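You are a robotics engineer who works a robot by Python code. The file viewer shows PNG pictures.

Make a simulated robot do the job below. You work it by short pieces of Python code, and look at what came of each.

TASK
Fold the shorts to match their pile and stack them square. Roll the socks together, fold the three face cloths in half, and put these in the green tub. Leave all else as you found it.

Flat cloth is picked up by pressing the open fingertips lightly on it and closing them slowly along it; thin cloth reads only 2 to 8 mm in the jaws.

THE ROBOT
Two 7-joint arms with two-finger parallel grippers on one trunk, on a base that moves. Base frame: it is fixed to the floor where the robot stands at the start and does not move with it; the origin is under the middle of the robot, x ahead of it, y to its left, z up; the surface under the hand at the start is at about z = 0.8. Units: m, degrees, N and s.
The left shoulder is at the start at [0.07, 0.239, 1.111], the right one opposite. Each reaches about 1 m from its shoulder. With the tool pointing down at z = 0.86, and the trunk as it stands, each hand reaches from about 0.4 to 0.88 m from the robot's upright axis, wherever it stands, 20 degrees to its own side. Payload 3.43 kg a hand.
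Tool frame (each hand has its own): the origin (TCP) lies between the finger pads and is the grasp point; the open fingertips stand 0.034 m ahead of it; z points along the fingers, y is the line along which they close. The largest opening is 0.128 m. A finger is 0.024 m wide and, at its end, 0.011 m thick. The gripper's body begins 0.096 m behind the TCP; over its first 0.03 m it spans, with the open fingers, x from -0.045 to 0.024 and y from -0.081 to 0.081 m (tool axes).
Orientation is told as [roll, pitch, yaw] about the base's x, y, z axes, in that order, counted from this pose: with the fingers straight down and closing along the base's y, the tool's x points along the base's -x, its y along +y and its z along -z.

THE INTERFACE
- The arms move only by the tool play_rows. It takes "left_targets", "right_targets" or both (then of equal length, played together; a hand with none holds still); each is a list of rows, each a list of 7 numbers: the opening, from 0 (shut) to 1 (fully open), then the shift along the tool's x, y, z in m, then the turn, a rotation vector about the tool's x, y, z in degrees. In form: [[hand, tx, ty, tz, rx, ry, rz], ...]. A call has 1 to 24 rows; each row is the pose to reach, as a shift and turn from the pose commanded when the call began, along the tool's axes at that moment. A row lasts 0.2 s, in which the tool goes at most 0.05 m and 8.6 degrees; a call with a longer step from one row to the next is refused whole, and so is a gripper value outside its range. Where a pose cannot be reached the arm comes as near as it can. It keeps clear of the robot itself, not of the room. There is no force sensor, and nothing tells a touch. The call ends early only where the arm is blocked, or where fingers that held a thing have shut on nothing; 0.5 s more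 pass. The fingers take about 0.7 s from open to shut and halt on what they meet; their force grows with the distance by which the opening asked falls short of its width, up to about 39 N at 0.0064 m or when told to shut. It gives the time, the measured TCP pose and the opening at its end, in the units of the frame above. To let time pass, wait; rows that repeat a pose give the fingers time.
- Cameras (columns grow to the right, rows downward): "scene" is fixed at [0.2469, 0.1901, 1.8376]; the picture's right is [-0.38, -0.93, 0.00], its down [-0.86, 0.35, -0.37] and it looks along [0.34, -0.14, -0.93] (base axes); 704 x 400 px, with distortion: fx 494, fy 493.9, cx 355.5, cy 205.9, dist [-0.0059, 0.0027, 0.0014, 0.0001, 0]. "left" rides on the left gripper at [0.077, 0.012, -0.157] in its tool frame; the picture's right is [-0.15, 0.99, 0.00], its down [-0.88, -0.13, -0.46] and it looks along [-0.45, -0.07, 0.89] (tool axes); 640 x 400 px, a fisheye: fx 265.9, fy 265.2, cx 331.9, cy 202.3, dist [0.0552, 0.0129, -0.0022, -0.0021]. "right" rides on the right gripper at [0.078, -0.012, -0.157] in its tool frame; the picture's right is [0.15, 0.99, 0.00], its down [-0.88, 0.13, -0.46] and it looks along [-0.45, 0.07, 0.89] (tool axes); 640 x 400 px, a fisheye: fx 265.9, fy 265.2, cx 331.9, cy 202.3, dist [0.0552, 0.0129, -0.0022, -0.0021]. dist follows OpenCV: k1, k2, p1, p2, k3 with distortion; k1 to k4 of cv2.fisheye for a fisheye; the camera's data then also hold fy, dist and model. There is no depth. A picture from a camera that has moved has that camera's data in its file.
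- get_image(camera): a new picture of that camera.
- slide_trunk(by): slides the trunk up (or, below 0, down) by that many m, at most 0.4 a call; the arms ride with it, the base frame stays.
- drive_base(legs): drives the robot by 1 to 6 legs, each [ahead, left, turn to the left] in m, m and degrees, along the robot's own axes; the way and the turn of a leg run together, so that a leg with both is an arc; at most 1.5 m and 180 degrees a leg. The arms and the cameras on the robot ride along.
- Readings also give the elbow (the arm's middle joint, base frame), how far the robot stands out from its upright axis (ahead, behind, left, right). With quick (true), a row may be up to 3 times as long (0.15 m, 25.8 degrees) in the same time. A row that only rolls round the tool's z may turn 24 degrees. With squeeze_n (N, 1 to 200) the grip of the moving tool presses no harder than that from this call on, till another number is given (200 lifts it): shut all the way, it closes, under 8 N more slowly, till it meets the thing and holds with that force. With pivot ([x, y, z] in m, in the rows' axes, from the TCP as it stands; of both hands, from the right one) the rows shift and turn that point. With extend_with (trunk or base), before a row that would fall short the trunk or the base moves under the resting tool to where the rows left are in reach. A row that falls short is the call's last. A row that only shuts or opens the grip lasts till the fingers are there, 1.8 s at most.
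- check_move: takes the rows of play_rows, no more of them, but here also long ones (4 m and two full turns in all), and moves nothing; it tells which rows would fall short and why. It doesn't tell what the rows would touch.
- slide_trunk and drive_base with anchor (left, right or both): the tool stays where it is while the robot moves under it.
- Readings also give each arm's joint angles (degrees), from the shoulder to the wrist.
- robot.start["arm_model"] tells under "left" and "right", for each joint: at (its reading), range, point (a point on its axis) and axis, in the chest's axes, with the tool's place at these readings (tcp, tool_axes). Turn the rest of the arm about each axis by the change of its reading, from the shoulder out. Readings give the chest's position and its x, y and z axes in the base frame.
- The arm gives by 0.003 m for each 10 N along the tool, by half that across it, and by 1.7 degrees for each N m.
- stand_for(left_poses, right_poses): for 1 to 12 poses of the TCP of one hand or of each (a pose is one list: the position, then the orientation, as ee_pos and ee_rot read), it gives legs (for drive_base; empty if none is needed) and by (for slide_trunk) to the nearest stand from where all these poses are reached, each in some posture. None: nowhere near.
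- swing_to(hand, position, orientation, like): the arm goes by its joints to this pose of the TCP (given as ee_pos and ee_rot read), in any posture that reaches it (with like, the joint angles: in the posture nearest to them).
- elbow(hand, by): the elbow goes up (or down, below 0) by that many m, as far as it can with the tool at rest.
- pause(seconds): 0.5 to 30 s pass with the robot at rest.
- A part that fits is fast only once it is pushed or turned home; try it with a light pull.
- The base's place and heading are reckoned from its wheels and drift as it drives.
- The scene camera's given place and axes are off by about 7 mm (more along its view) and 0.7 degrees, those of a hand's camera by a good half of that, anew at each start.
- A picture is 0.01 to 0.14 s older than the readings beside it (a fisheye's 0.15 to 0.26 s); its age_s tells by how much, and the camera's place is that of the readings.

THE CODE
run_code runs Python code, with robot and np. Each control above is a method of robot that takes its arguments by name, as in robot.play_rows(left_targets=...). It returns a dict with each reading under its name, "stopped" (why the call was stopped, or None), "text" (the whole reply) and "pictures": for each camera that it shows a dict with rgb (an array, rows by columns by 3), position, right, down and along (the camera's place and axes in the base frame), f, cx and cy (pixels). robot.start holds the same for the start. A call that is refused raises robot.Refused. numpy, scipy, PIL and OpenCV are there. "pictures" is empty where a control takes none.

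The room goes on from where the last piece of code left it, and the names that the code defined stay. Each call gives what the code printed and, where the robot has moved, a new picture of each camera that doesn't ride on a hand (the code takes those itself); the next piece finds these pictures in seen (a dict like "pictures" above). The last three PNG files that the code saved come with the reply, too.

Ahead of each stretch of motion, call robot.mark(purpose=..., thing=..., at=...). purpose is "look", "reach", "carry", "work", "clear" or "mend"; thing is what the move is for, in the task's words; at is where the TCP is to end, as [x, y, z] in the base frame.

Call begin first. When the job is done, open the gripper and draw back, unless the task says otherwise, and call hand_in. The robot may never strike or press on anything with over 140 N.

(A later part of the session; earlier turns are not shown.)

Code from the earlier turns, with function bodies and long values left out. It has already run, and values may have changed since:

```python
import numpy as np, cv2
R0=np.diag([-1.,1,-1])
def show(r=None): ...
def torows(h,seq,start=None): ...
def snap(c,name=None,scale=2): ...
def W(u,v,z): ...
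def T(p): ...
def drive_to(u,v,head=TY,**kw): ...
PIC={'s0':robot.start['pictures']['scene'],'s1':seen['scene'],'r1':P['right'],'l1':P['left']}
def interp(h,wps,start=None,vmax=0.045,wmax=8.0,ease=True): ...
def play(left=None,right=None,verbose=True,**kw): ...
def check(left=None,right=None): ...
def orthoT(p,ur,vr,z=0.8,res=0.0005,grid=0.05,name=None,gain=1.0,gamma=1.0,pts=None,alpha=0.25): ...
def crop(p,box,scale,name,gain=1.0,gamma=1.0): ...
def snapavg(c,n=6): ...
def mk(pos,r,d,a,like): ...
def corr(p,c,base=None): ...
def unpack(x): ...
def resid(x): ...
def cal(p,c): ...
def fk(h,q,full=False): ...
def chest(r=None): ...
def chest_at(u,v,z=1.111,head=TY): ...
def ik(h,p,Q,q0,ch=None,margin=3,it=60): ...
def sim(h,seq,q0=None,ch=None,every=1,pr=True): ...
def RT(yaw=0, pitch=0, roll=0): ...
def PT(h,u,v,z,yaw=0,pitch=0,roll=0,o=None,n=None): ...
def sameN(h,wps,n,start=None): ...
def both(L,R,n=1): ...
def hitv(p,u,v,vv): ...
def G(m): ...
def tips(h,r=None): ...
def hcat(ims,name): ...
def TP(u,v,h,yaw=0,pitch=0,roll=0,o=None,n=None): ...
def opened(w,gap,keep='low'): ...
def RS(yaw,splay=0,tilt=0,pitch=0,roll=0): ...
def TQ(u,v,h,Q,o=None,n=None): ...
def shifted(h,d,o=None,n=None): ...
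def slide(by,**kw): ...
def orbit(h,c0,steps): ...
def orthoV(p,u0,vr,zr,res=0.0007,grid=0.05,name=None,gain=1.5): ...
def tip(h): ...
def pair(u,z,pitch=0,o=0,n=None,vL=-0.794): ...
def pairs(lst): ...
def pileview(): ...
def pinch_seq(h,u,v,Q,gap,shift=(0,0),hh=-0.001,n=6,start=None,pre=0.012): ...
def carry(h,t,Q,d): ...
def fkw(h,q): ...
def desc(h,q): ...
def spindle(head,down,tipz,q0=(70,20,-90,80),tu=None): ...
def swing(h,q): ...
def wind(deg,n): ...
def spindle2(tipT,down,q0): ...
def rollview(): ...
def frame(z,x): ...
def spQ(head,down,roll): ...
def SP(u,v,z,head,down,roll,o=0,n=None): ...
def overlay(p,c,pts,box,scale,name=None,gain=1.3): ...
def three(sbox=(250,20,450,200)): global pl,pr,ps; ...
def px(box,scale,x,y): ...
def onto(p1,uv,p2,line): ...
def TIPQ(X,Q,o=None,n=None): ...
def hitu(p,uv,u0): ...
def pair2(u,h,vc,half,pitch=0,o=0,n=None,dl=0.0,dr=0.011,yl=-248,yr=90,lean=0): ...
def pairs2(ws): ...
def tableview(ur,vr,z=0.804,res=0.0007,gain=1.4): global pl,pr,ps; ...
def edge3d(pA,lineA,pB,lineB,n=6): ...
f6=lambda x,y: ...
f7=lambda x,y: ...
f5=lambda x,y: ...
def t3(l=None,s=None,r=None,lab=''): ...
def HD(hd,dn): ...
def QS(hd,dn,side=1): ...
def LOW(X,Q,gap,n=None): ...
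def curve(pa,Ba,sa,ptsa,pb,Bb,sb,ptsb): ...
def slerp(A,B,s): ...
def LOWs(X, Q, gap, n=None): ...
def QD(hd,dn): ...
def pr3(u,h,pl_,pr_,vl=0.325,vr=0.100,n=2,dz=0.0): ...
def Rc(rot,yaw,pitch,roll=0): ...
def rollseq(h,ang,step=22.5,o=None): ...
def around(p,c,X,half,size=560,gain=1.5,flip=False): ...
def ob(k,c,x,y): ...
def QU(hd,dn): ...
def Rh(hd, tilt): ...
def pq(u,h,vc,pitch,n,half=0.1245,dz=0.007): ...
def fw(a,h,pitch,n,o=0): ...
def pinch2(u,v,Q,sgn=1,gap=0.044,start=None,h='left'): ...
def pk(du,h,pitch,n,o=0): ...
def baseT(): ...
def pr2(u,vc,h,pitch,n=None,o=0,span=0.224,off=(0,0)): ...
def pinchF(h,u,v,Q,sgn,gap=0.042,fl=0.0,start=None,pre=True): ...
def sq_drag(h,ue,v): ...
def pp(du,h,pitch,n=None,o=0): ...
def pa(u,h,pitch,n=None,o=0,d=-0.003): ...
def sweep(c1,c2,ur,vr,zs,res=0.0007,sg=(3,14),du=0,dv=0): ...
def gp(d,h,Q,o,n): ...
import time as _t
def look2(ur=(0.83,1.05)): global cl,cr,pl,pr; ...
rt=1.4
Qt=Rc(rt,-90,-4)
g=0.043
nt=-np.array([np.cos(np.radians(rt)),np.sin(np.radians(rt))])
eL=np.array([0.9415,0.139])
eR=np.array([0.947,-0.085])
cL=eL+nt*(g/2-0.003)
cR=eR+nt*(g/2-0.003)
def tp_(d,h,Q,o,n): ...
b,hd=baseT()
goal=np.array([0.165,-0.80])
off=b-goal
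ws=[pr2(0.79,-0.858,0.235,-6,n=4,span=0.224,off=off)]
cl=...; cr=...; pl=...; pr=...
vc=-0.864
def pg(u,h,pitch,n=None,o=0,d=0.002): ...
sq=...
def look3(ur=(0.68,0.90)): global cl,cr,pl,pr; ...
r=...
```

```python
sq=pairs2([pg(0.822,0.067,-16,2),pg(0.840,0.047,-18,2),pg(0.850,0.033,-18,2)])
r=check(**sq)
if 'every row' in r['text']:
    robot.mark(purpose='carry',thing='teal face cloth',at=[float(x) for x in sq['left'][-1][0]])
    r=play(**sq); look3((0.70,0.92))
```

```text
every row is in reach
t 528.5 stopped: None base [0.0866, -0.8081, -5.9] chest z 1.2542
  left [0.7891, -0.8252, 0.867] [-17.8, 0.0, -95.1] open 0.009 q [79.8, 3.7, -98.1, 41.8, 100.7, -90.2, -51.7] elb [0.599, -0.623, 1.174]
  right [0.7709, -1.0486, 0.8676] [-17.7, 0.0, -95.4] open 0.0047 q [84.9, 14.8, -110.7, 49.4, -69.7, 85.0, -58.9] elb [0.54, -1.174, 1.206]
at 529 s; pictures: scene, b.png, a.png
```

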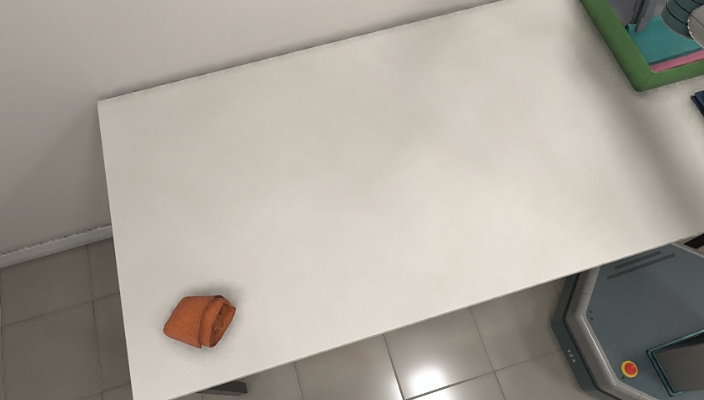

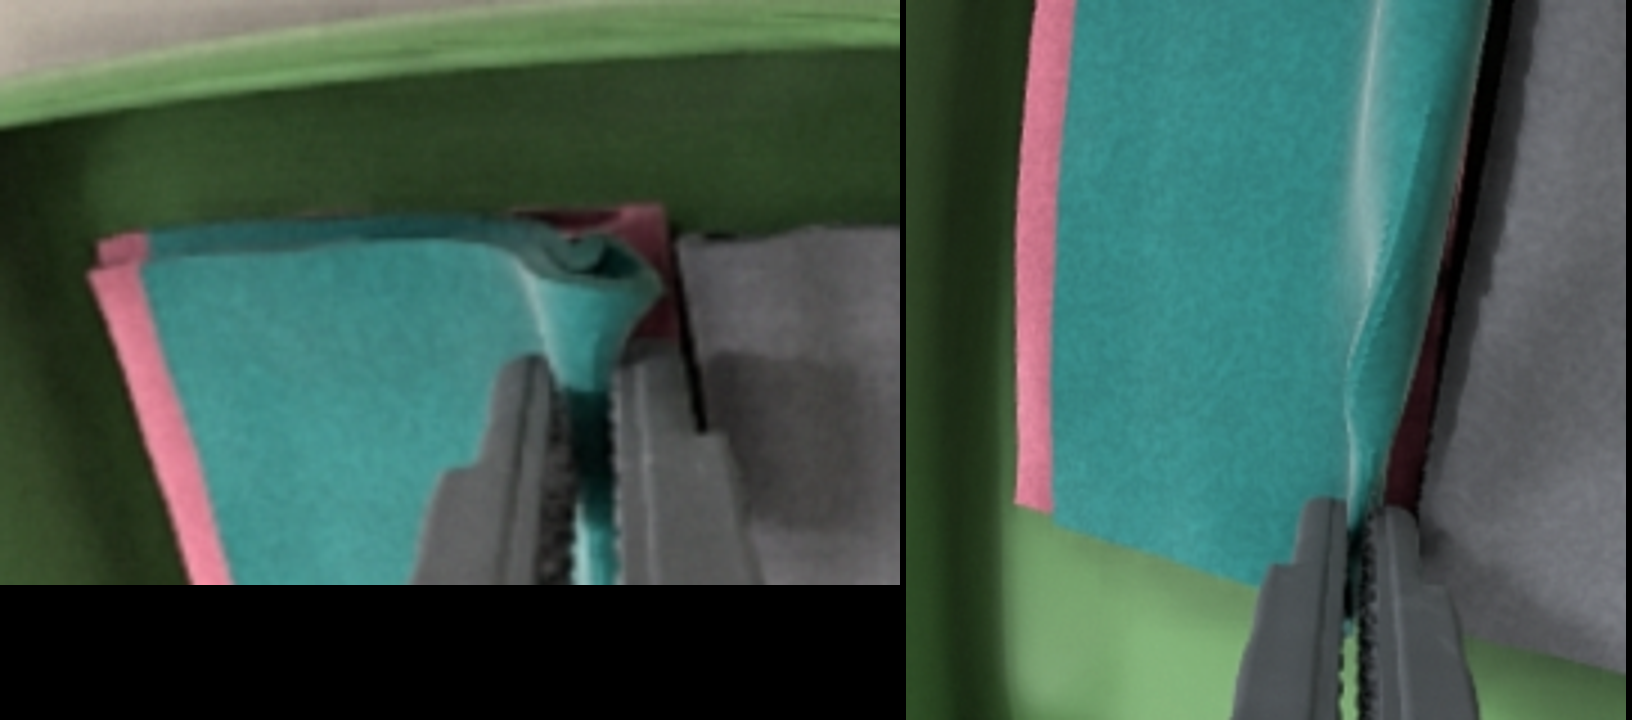

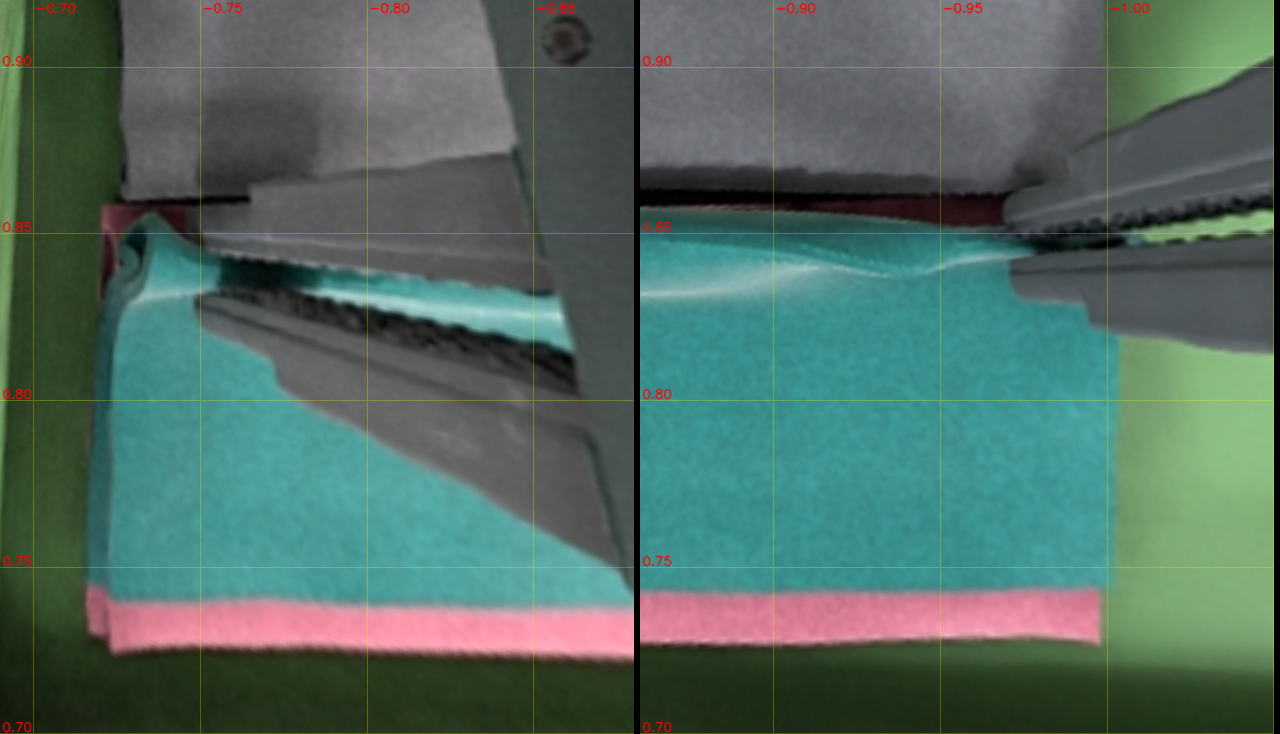

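```python
sq=pairs2([pg(0.853,0.032,-16,1),pg(0.877,0.032,-6,4,o=G(0.048))])
r=check(**sq)
if 'every row' in r['text']:
    robot.mark(purpose='clear',thing='teal face cloth',at=[float(x) for x in sq['left'][-1][0]])
    r=play(**sq); look3((0.70,0.92))
```

```text
every row is in reach
t 530.1 stopped: None base [0.0866, -0.8081, -5.9] chest z 1.2529
  left [0.809, -0.8272, 0.8677] [-6.1, -0.1, -95.1] open 0.0482 q [82.5, 8.4, -101.5, 54.7, 95.6, -79.2, -43.4] elb [0.605, -0.588, 1.191]
  right [0.7903, -1.0505, 0.8685] [-5.8, 0.0, -95.2] open 0.0475 q [87.5, 19.2, -111.9, 61.2, -77.1, 73.4, -51.1] elb [0.531, -1.206, 1.223]
at 530 s; pictures: scene, b.png, a.png
```

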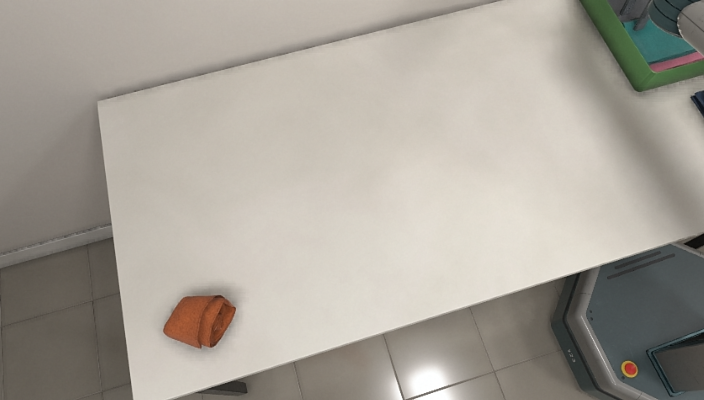

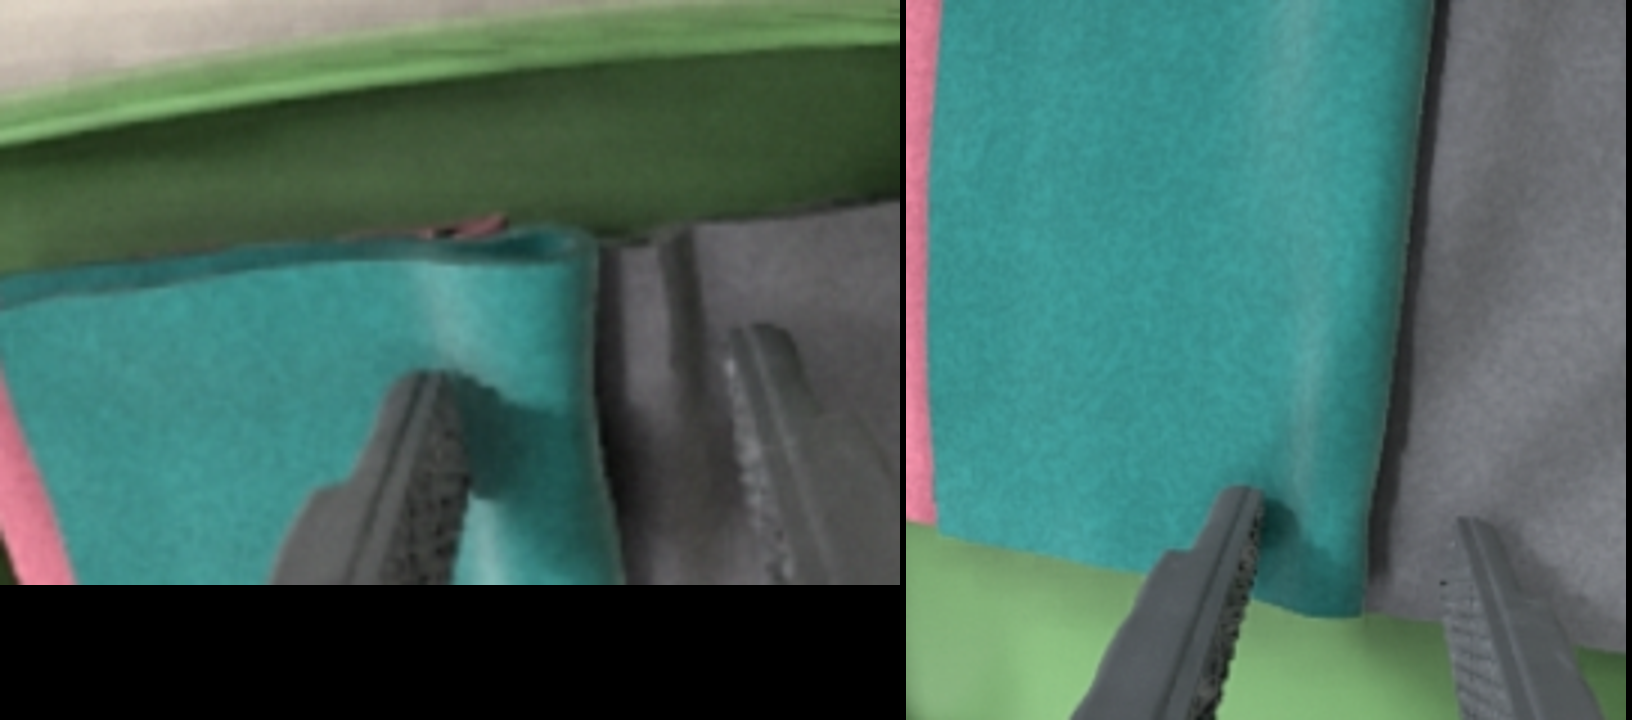

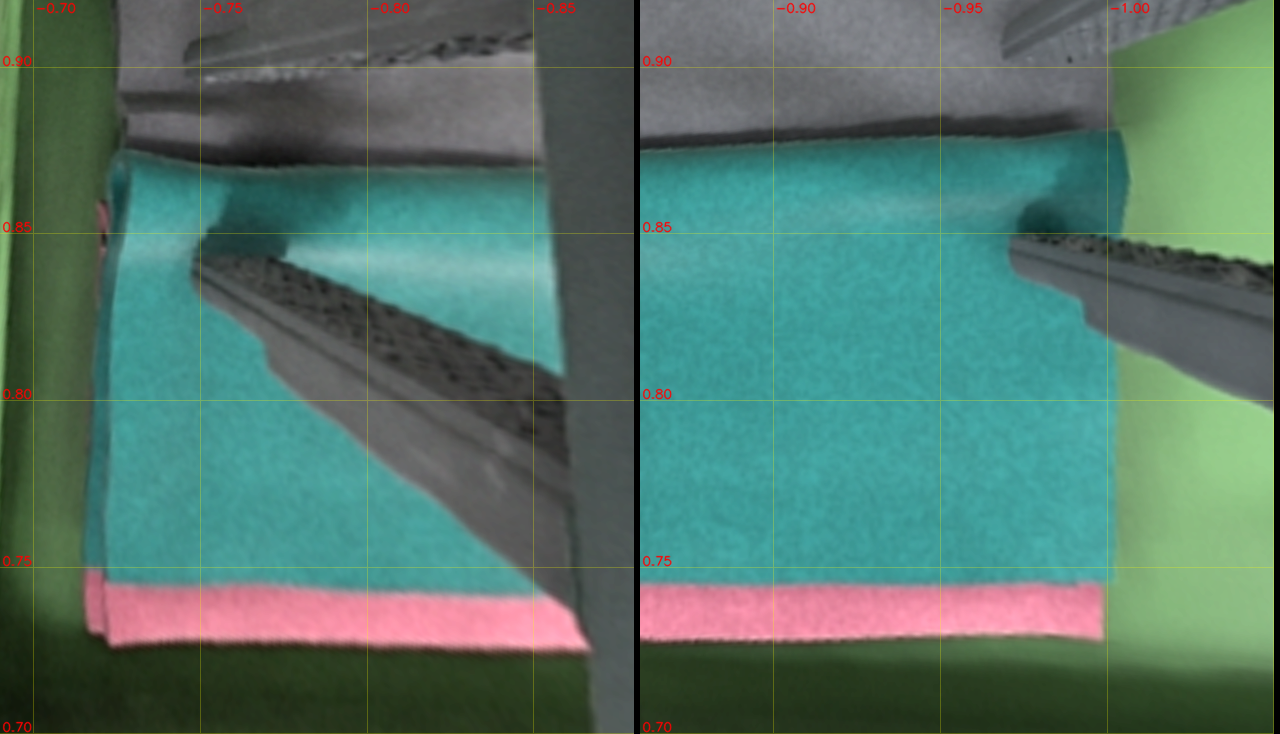

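```python
w1=pg(0.876,0.06,-4,2,o=G(0.048))
w2=(TP(0.82,-0.74,0.135,-90,0,o=G(0.07),n=4),TP(0.82,-1.09,0.135,-90,0,14,o=G(0.07),n=4))
sq=pairs2([w1,w2]); r=check(**sq)
if 'every row' in r['text']:
    robot.mark(purpose='clear',thing='teal face cloth',at=[float(x) for x in sq['left'][-1][0]])
    r=play(**sq)
    pl=snapavg('left',6); pr=snapavg('right',6); ps=snapavg('scene',6); cl,cr=cal(pl,'left'),cal(pr,'right')
    hcat([orthoT(cl,(0.67,1.04),(-0.93,-0.68),z=0.818,res=0.0004,gain=1.5),orthoT(cr,(0.67,1.04),(-1.18,-0.90),z=0.815,res=0.0004,gain=1.5)],'a.png')
    crop(pr,(200,20,520,160),5,'right.png',gain=1.5)
    orthoT(cal(ps,'scene'),(0.38,0.60),(0.38,0.60),z=0.83,res=0.0003,gain=1.2,name='c.png')
```

```text
every row is in reach
t 531.9 stopped: None base [0.0865, -0.8081, -5.9] chest z 1.2516
  left [0.7491, -0.8097, 0.9712] [0.1, 0.1, -95.1] open 0.0702 q [93.2, 19.5, -101.7, 85.1, 93.6, -79.6, -24.2] elb [0.604, -0.506, 1.269]
  right [0.7172, -1.1663, 0.9709] [0.2, 13.9, -95.2] open 0.0698 q [97.0, 46.7, -109.1, 87.4, -73.0, 67.7, -55.1] elb [0.414, -1.373, 1.28]
at 532 s; pictures: scene, a.png, right.png, c.png
```

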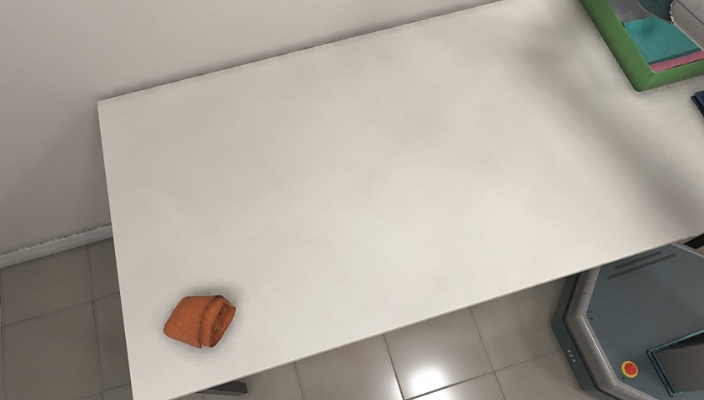

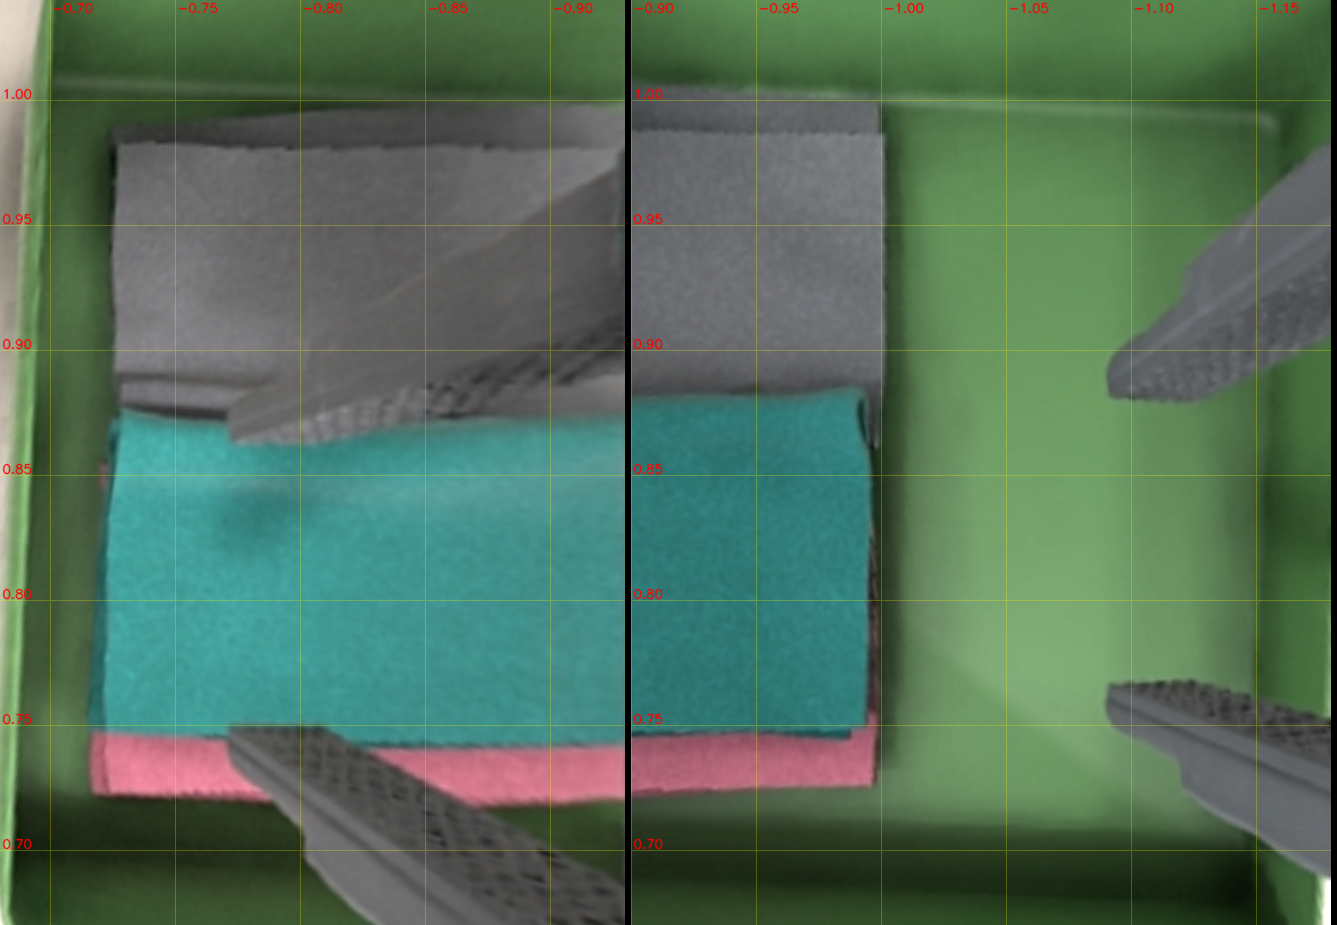

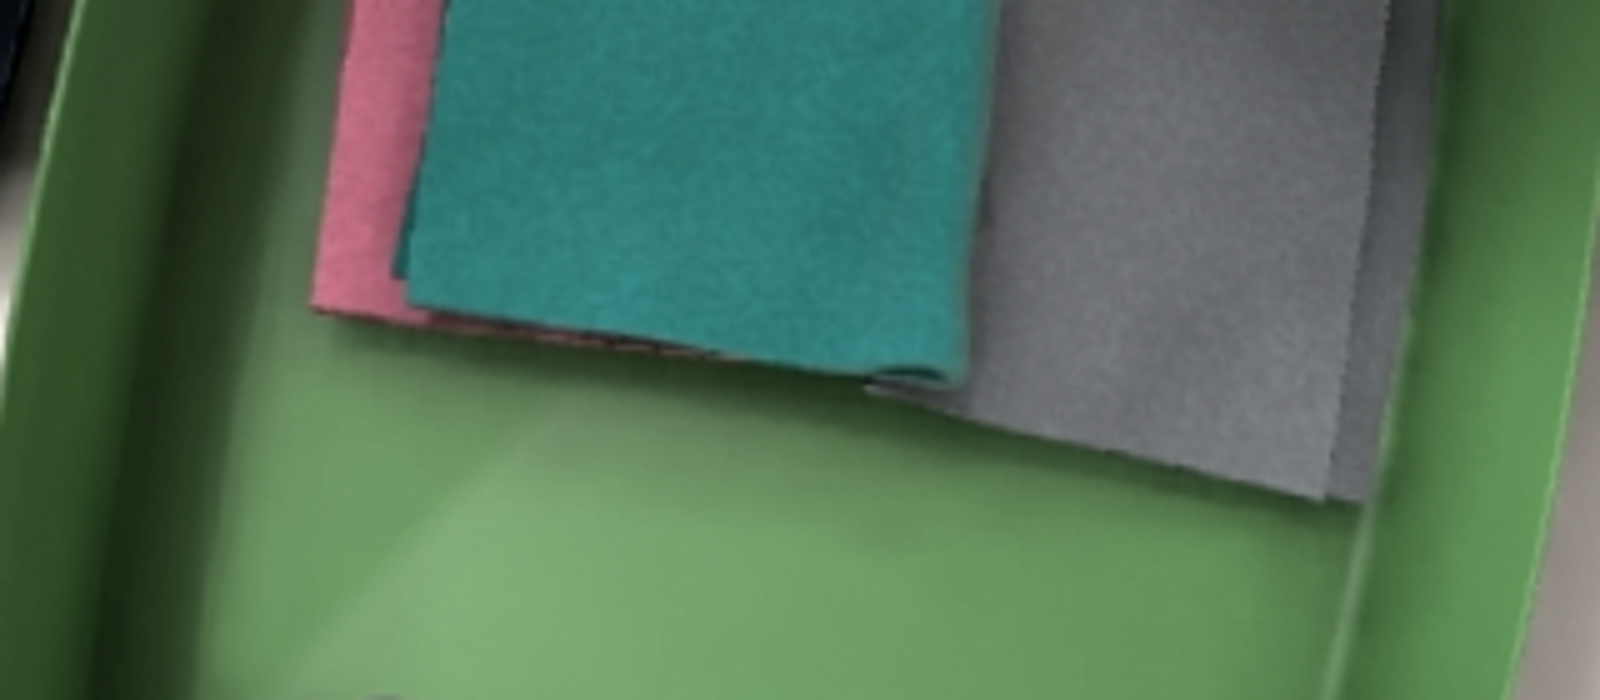

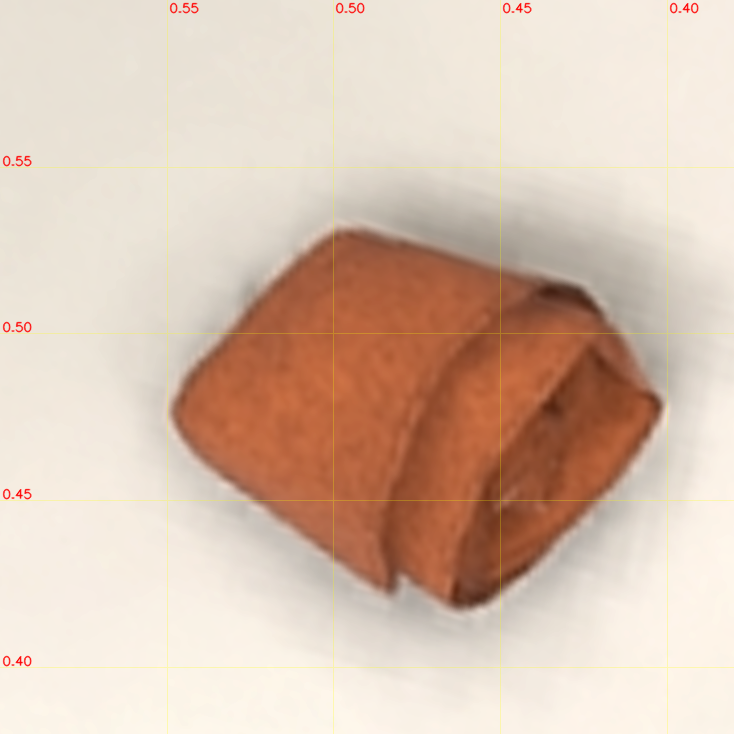

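```python
hcat([crop(pl,(0,0,640,400),1.3,None,gain=1.2),crop(pr,(0,0,640,400),1.3,None,gain=1.2)],'b.png')
print(list(PIC.keys()))
Qs=RT(-90,0)
def pose(w): 
    from scipy.spatial.transform import Rotation as Rr_
    return [float(x) for x in w[0]]+[float(x) for x in Rr_.from_matrix(w[1]@R0.T).as_euler('xyz',degrees=True)]
print(pose(TP(0.82,-0.74,0.135,-90,0)))
for bu,bv,hd in((0.16,-0.85,-5.2),(0.16,-0.85,-15),(0.15,-0.85,-22)):
    try:
        ch=chest_at(bu,bv,hd,1.25)
    except Exception as e: print(e); break
    sq=interp('left',[TP(0.80,-1.075,0.14,-90,8),TP(0.80,-1.075,0.008,-90,0)],start=TP(0.75,-0.80,0.15,-90,0,o=0)[:3])
    print(bu,bv,hd); sim('left',sq,ch=ch,every=100)
```

```text
['s0', 's1', 'r1', 'l1', 'r2', 'l0', 'r0', 'l3', 'r3', 's2', 'r4', 'l4', 'l5', 'r5', 'l6', 'r6', 'l7', 'l8', 'l10', 'r10', 's10', 'l11', 'r11', 's11', 'l12', 'r12', 's12', 'l13', 'r13', 's13', 'l14', 'r14', 's14', 'r15', 's15', 'l16', 'r16', 's16', 'l17', 'r17', 's17', 'r18', 's18', 'l20', 'r20', 'l21', 'r21', 's21', 'tub0']
[0.7495570975187383, -0.8112731707379978, 0.9710000000000001, 0.0, 0.0, -95.19999999999997]
0.16 -0.85 -5.2
left 0 [ 0.756 -0.839  0.985] [166.  -1. -99.  10. 136. -87. -61.] err 5.51 73.5 elb [ 0.31 -0.64 -4.79]
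left 9 [ 0.8   -1.075  0.844] [147. -20. -49.   9. 114. -35. -18.] err 5.3494 112.4 elb [ 0.41 -0.75 -4.86]
0.16 -0.85 -15
left 0 [ 0.756 -0.839  0.985] [ 163.   -2. -101.    9.  137.  -96.  -61.] err 15.3631 62.0 elb [  0.33  -0.64 -14.59]
left 9 [ 0.8   -1.075  0.844] [144. -20. -49.   9. 115. -35. -12.] err 15.1718 114.2 elb [  0.43  -0.75 -14.67]
0.15 -0.85 -22
left 0 [ 0.756 -0.839  0.985] [ 162.   -3. -102.    9.  138.  -98.  -62.] err 22.3811 58.4 elb [  0.33  -0.64 -21.59]
left 9 [ 0.8   -1.075  0.844] [143. -20. -50.   9. 116. -35. -10.] err 22.1809 114.1 elb [  0.43  -0.75 -21.67]
at 532 s; pictures: b.png
```

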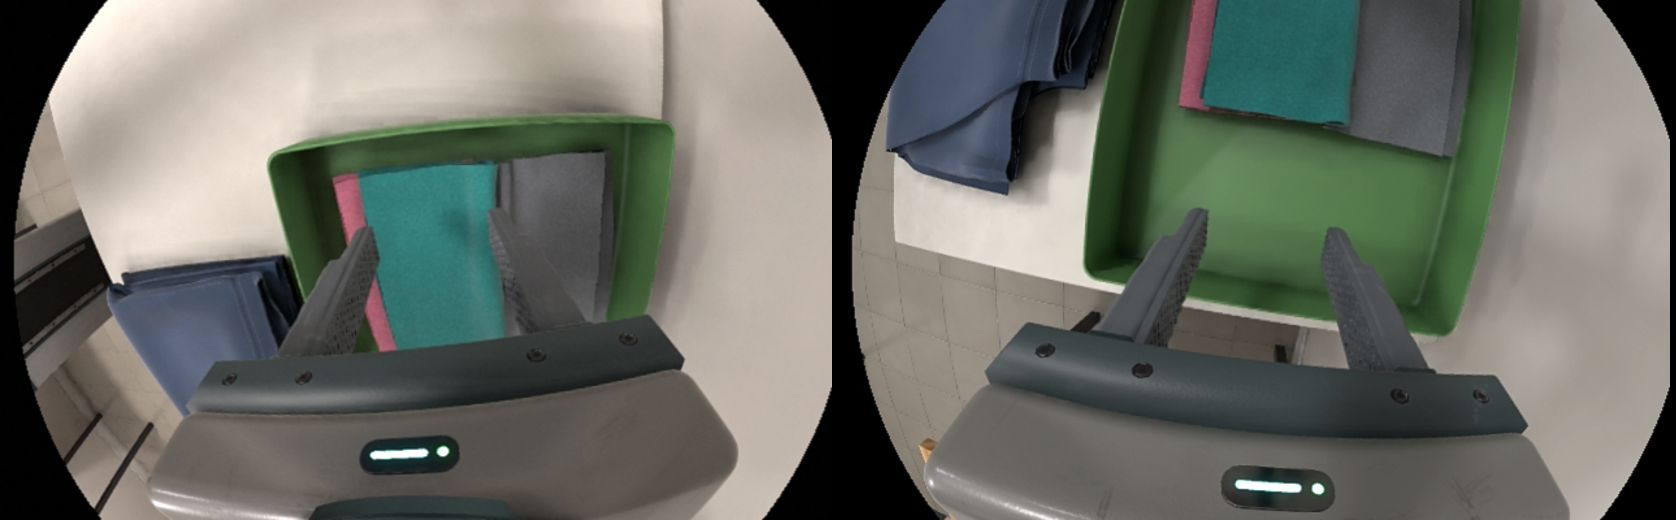

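```python
for bu,bv,hd in((0.16,-0.85,-5.2),(0.16,-0.85,-15),(0.15,-0.85,-22)):
    ch=chest_at(bu,bv,1.25,hd)
    sq=interp('left',[TP(0.80,-1.075,0.14,-90,8),TP(0.80,-1.075,0.008,-90,0)],start=TP(0.75,-0.80,0.15,-90,0,o=0)[:3])
    print(bu,bv,hd); sim('left',sq,ch=ch,every=100)
print('pick right')
for bu,bv,hd in((-0.08,0.30,-5.2),(-0.08,0.30,8),(-0.08,0.40,-5.2)):
    ch=chest_at(bu,bv,1.25,hd)
    sq=interp('right',[TP(0.476,0.45,0.12,-117,0),TP(0.476,0.45,0.005,-117,0)],start=TP(bu+0.66,bv-0.29,0.135,-90,0,o=0)[:3])
    print(bu,bv,hd); sim('right',sq,ch=ch,every=100)
print('pick left')
ch=chest_at(-0.06,0.22,1.25,-5.2)
sq=interp('left',[TP(0.476,0.45,0.12,-117,0),TP(0.476,0.45,0.005,-117,0)],start=TP(0.6,0.28,0.135,-90,0,o=0)[:3]); sim('left',sq,ch=ch,every=100)
hcat([PIC['l0']['rgb'],PIC['r0']['rgb']],'a.png')
```

```text
0.16 -0.85 -5.2
left 0 [ 0.756 -0.839  0.985] [  94.   16. -100.   95.   92.  -80.  -12.] err 0.0 0.0 elb [ 0.65 -0.52  1.28]
left 9 [ 0.8   -1.075  0.844] [ 73. -20. -90.  33.  76. -81. -33.] err 0.0495 3.5 elb [ 0.6  -0.79  1.14]
0.16 -0.85 -15
left 0 [ 0.756 -0.839  0.985] [  94.   29. -101.  104.   91.  -80.   -6.] err 0.0 0.0 elb [ 0.68 -0.51  1.28]
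left 9 [ 0.8   -1.075  0.844] [ 76.  -6. -95.  53.  81. -79. -20.] err 0.0 0.0 elb [ 0.66 -0.78  1.15]
0.15 -0.85 -22
left 0 [ 0.756 -0.839  0.985] [  95.   39. -101.  108.   90.  -81.   -4.] err 0.0 0.0 elb [ 0.69 -0.51  1.27]
left 9 [ 0.8   -1.075  0.844] [ 77.   4. -96.  61.  82. -78. -15.] err 0.0 0.0 elb [ 0.69 -0.77  1.15]
pick right
-0.08 0.3 -5.2
right 0 [0.571 0.05  0.97 ] [  95.   39. -105.   92.  -86.   78.  -36.] err 0.0 0.0 elb [ 0.34 -0.19  1.27]
right 13 [0.476 0.45  0.841] [  77.   -5. -100.   75. -101.   79.   20.] err 0.0 0.0 elb [0.4  0.13 1.15]
-0.08 0.3 8
right 0 [0.571 0.05  0.97 ] [  96.   60. -105.  103.  -89.   80.  -31.] err 0.0 0.0 elb [ 0.36 -0.21  1.27]
right 13 [0.476 0.45  0.841] [  79.   12. -101.   89. -101.   76.   30.] err 0.0 0.0 elb [0.46 0.12 1.16]
-0.08 0.4 -5.2
right 0 [0.567 0.153 0.969] [  95.   39. -105.   93.  -87.   78.  -34.] err 0.0 0.0 elb [ 0.34 -0.09  1.27]
right 10 [0.476 0.45  0.841] [  79.    8. -102.   90. -101.   77.   21.] err 0.0 0.0 elb [0.41 0.13 1.16]
pick left
left 0 [0.575 0.314 0.968] [  92.   24. -100.   91.   92.  -80.  -29.] err 0.0 0.0 elb [0.41 0.61 1.26]
left 7 [0.476 0.45  0.841] [ 75.  45. -97. 110.  73. -77. -49.] err 0.0 0.0 elb [0.32 0.74 1.16]
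Traceback (most recent call last):
  File "code197", line 13, in <module>
    hcat([PIC['l0']['rgb'],PIC['r0']['rgb']],'a.png')
          ~~~~~~~~~^^^^^^^
KeyError: 'rgb'
at 532 s; pictures: none, as the robot has not moved
```

```python
Qs=RT(-117,0)
wS=TQ(0.47,0.435,0.09,Qs,1.0)
robot.mark(purpose='reach',thing='sock roll',at=[float(x) for x in wS[0]])
r=drive_to(0.0,0.19); print(r['stopped'],baseT())
b,hd=baseT()
sq=both([wS],[TP(b[0]+0.58,b[1]-0.35,0.18,-90,0,0,o=G(0.07))],5)
r=check(**sq)
if 'every row' in r['text']:
    r=play(**sq)
    pl=snapavg('left',6); ps=snapavg('scene',3); cl=cal(pl,'left')
    crop(pl,(170,40,500,280),4,'left.png',gain=1.3)
    orthoT(cl,(0.37,0.58),(0.33,0.55),z=0.828,res=0.0003,gain=1.3,name='a.png')
```

```text
None (array([-0.00367724,  0.201496  ]), -4.3)
every row is in reach
t 539.6 stopped: None base [0.0146, 0.2011, -4.3] chest z 1.2554
  left [0.5072, 0.3914, 0.9261] [-0.1, 0.0, -122.1] open 0.1282 q [91.1, 48.1, -107.8, 125.8, 80.3, -75.9, -39.0] elb [0.432, 0.711, 1.252]
  right [0.5596, -0.1987, 1.0172] [-0.1, 0.1, -95.2] open 0.0698 q [107.1, 56.6, -113.8, 106.5, -83.7, 78.3, -41.8] elb [0.291, -0.4, 1.32]
at 540 s; pictures: scene, left.png, a.png
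```

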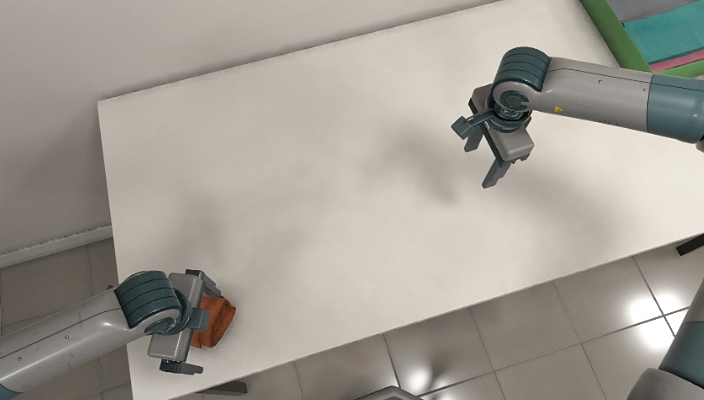

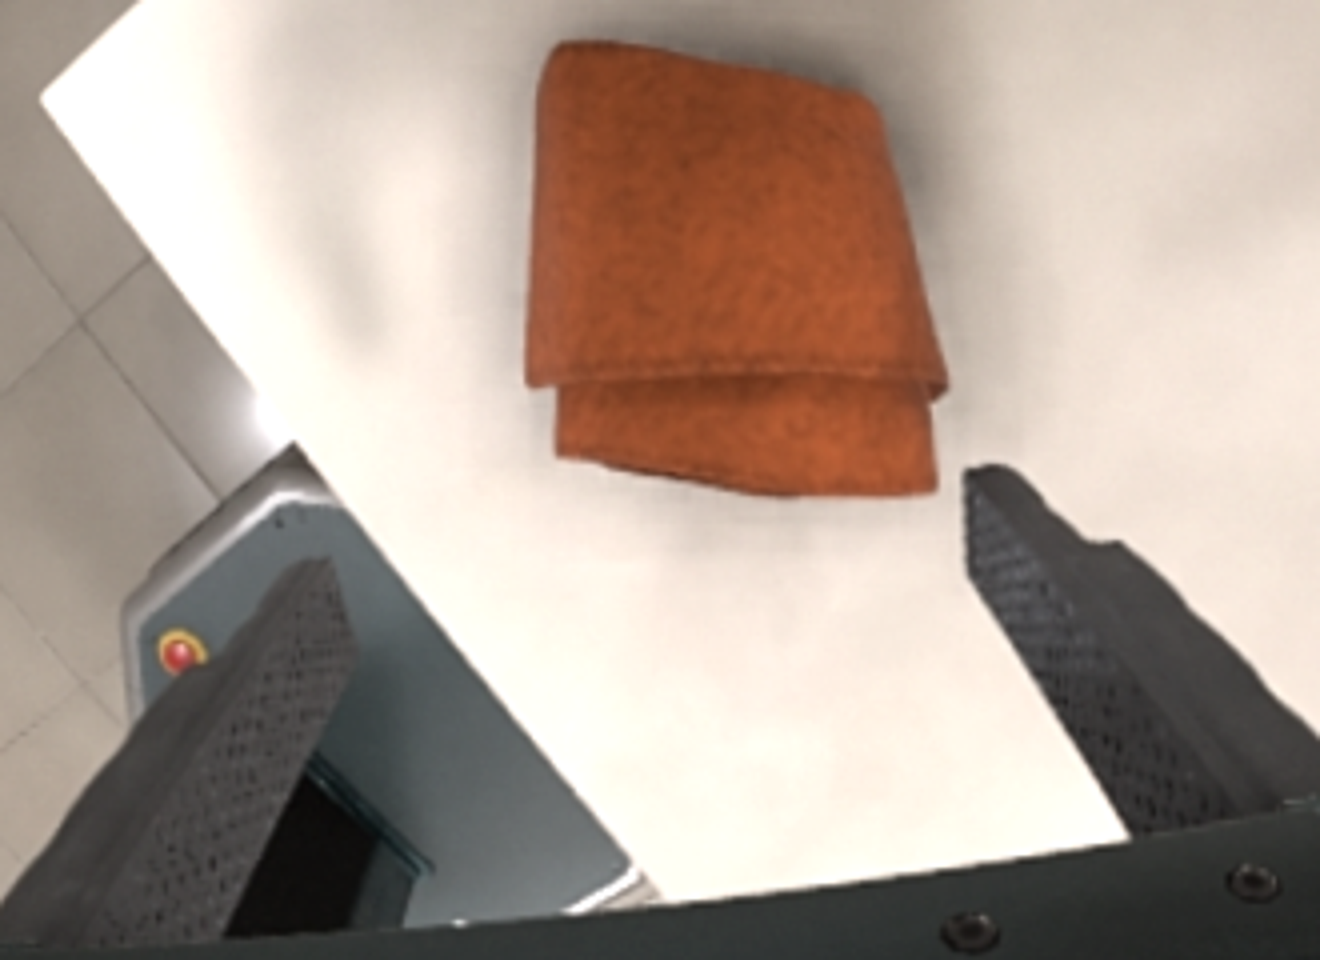

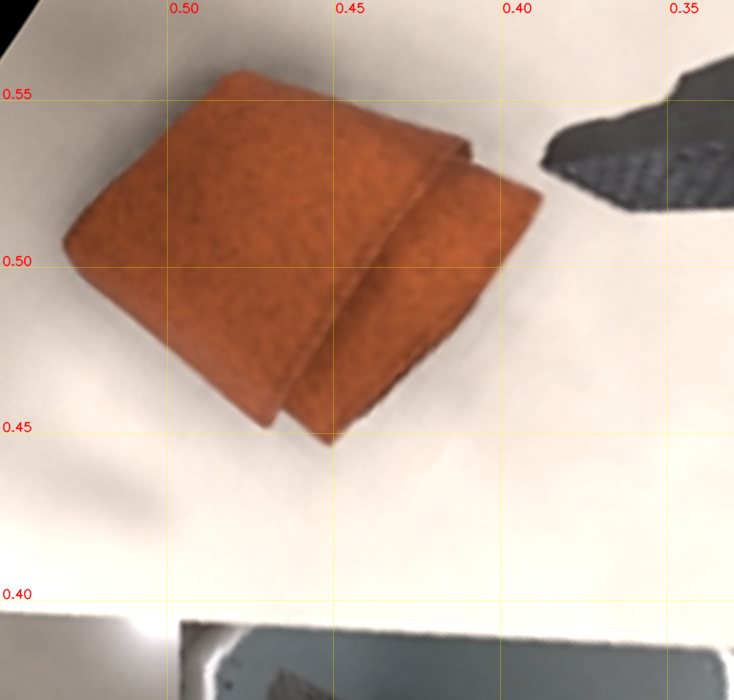

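```python
Qs=RT(-120,0); cS=(0.511,0.466)
L=interp('left',[TQ(*cS,0.06,Qs,1.0,3),TQ(*cS,0.003,Qs,1.0,3),TQ(*cS,0.003,Qs,G(0.040),9)]); L+=[L[-1]]
r=check(left=L)
if 'every row' in r['text']:
    robot.mark(purpose='reach',thing='sock roll',at=[float(x) for x in L[-1][0]])
    r=play(left=L,squeeze_n=8)
    pl=snapavg('left',3); ps=snapavg('scene',3)
    crop(pl,(190,40,490,260),4,'left.png',gain=1.4); crop(ps,(130,250,280,380),7,'c.png',gain=1.3)
```

```text
every row is in reach
t 556.7 stopped: None base [0.0146, 0.2011, -4.3] chest z 1.2513
  left [0.5509, 0.419, 0.8389] [-0.1, -0.3, -125.2] open 0.04 q [84.3, 47.6, -111.5, 113.5, 75.6, -68.1, -51.5] elb [0.431, 0.709, 1.209]
  right [0.5596, -0.1981, 1.0176] [-0.1, 0.1, -95.2] open 0.0698 q [108.5, 56.3, -115.0, 106.5, -82.9, 78.0, -41.9] elb [0.291, -0.399, 1.321]
at 557 s; pictures: scene, left.png, c.png
```

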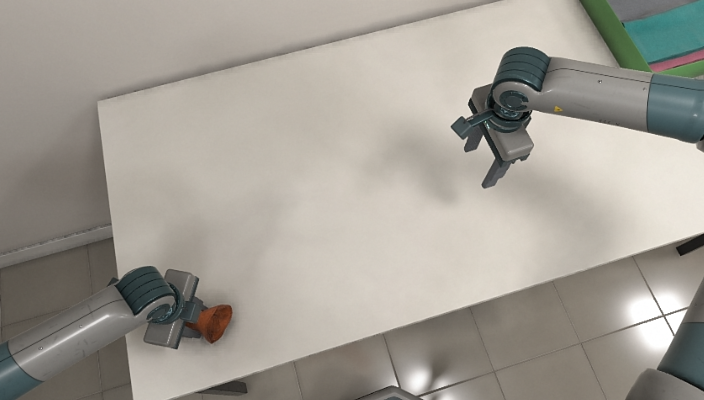

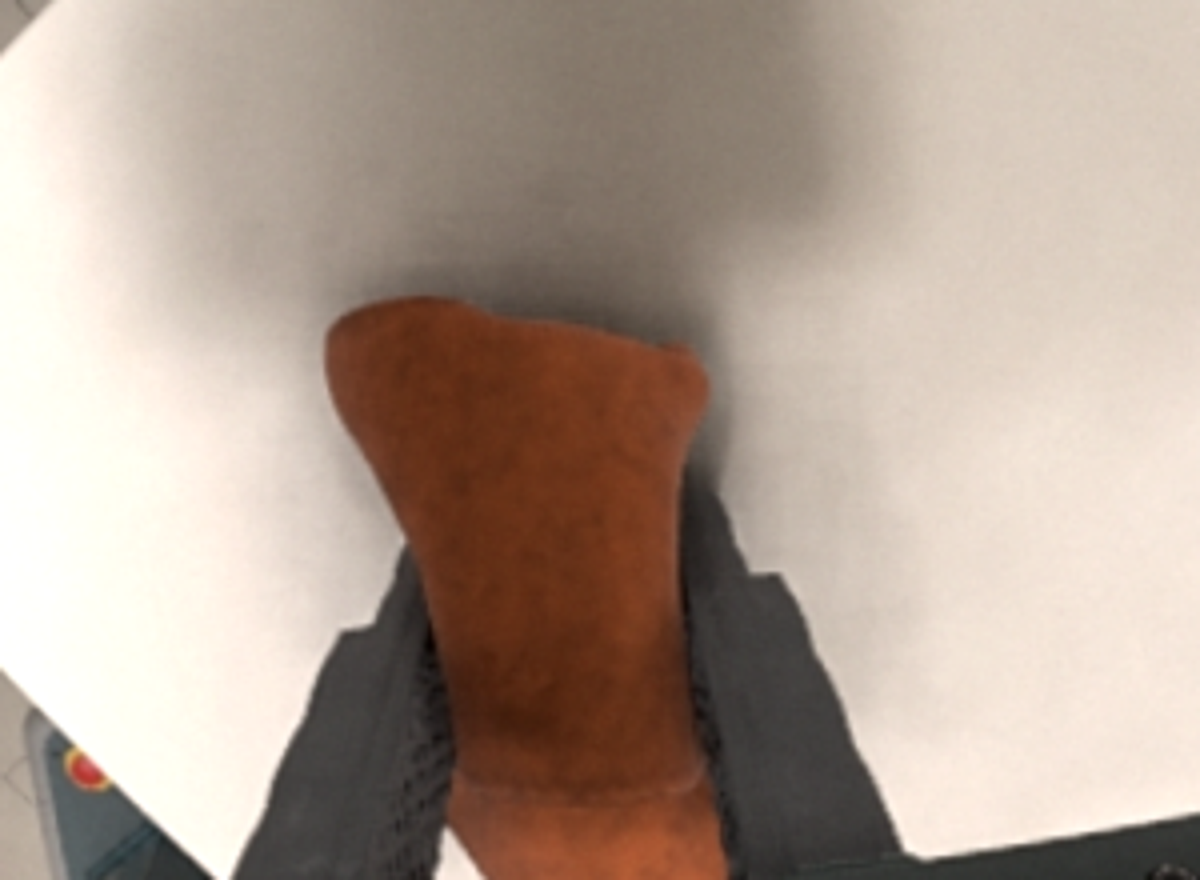

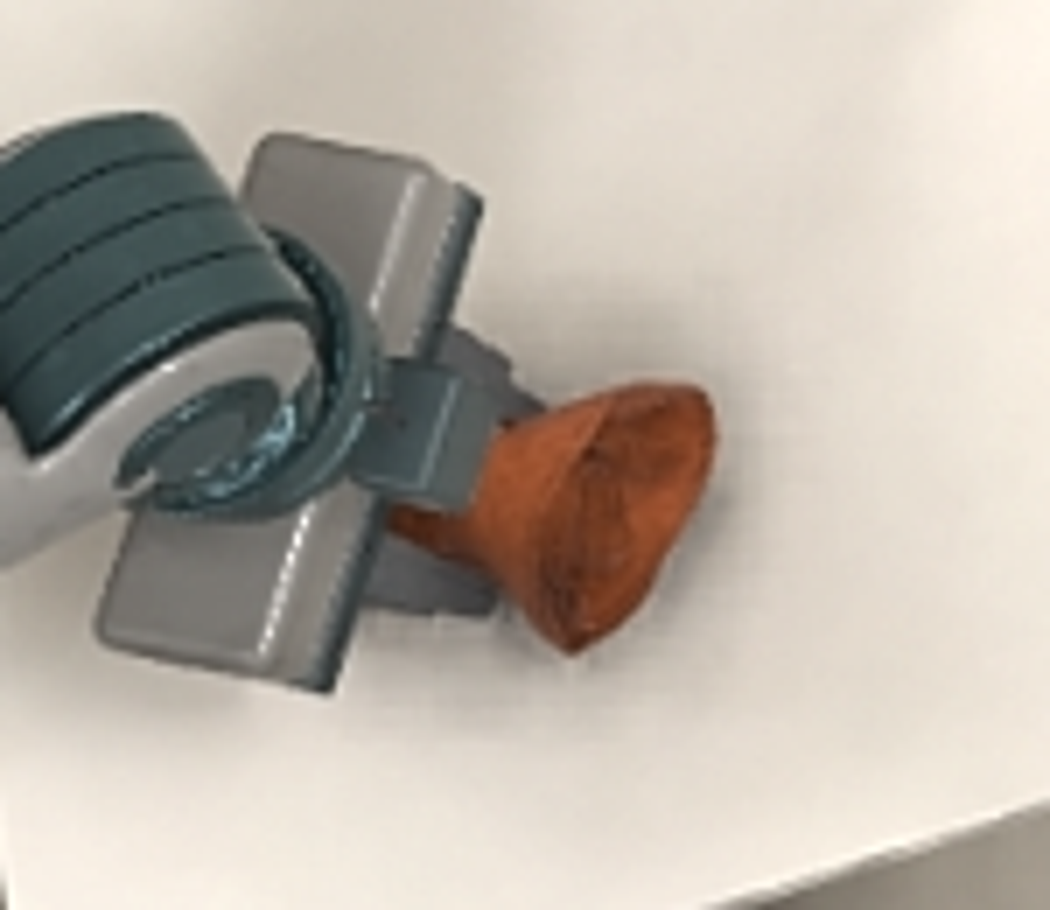

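```python
L=interp('left',[TQ(*cS,0.015,Qs,None,2),TQ(cS[0]+0.01,cS[1]-0.01,0.05,Qs,None,2)])
robot.mark(purpose='carry',thing='sock roll',at=[float(x) for x in L[-1][0]])
r=play(left=L)
pl=snapavg('left',3); ps=snapavg('scene',3); pr=snap('right')
crop(pl,(190,40,490,260),4,'left.png',gain=1.4); crop(ps,(130,250,280,380),7,'c.png',gain=1.3)
```

```text
t 558.5 stopped: None base [0.0146, 0.2011, -4.3] chest z 1.2509
  left [0.5599, 0.4076, 0.8858] [-0.1, -0.3, -125.2] open 0.0396 q [89.1, 47.0, -110.0, 114.7, 80.6, -71.4, -51.6] elb [0.436, 0.705, 1.235]
  right [0.5596, -0.1983, 1.0174] [-0.1, 0.1, -95.2] open 0.0698 q [108.5, 56.3, -115.0, 106.6, -82.9, 78.0, -41.9] elb [0.291, -0.399, 1.321]
at 559 s; pictures: scene, left.png, c.png
```

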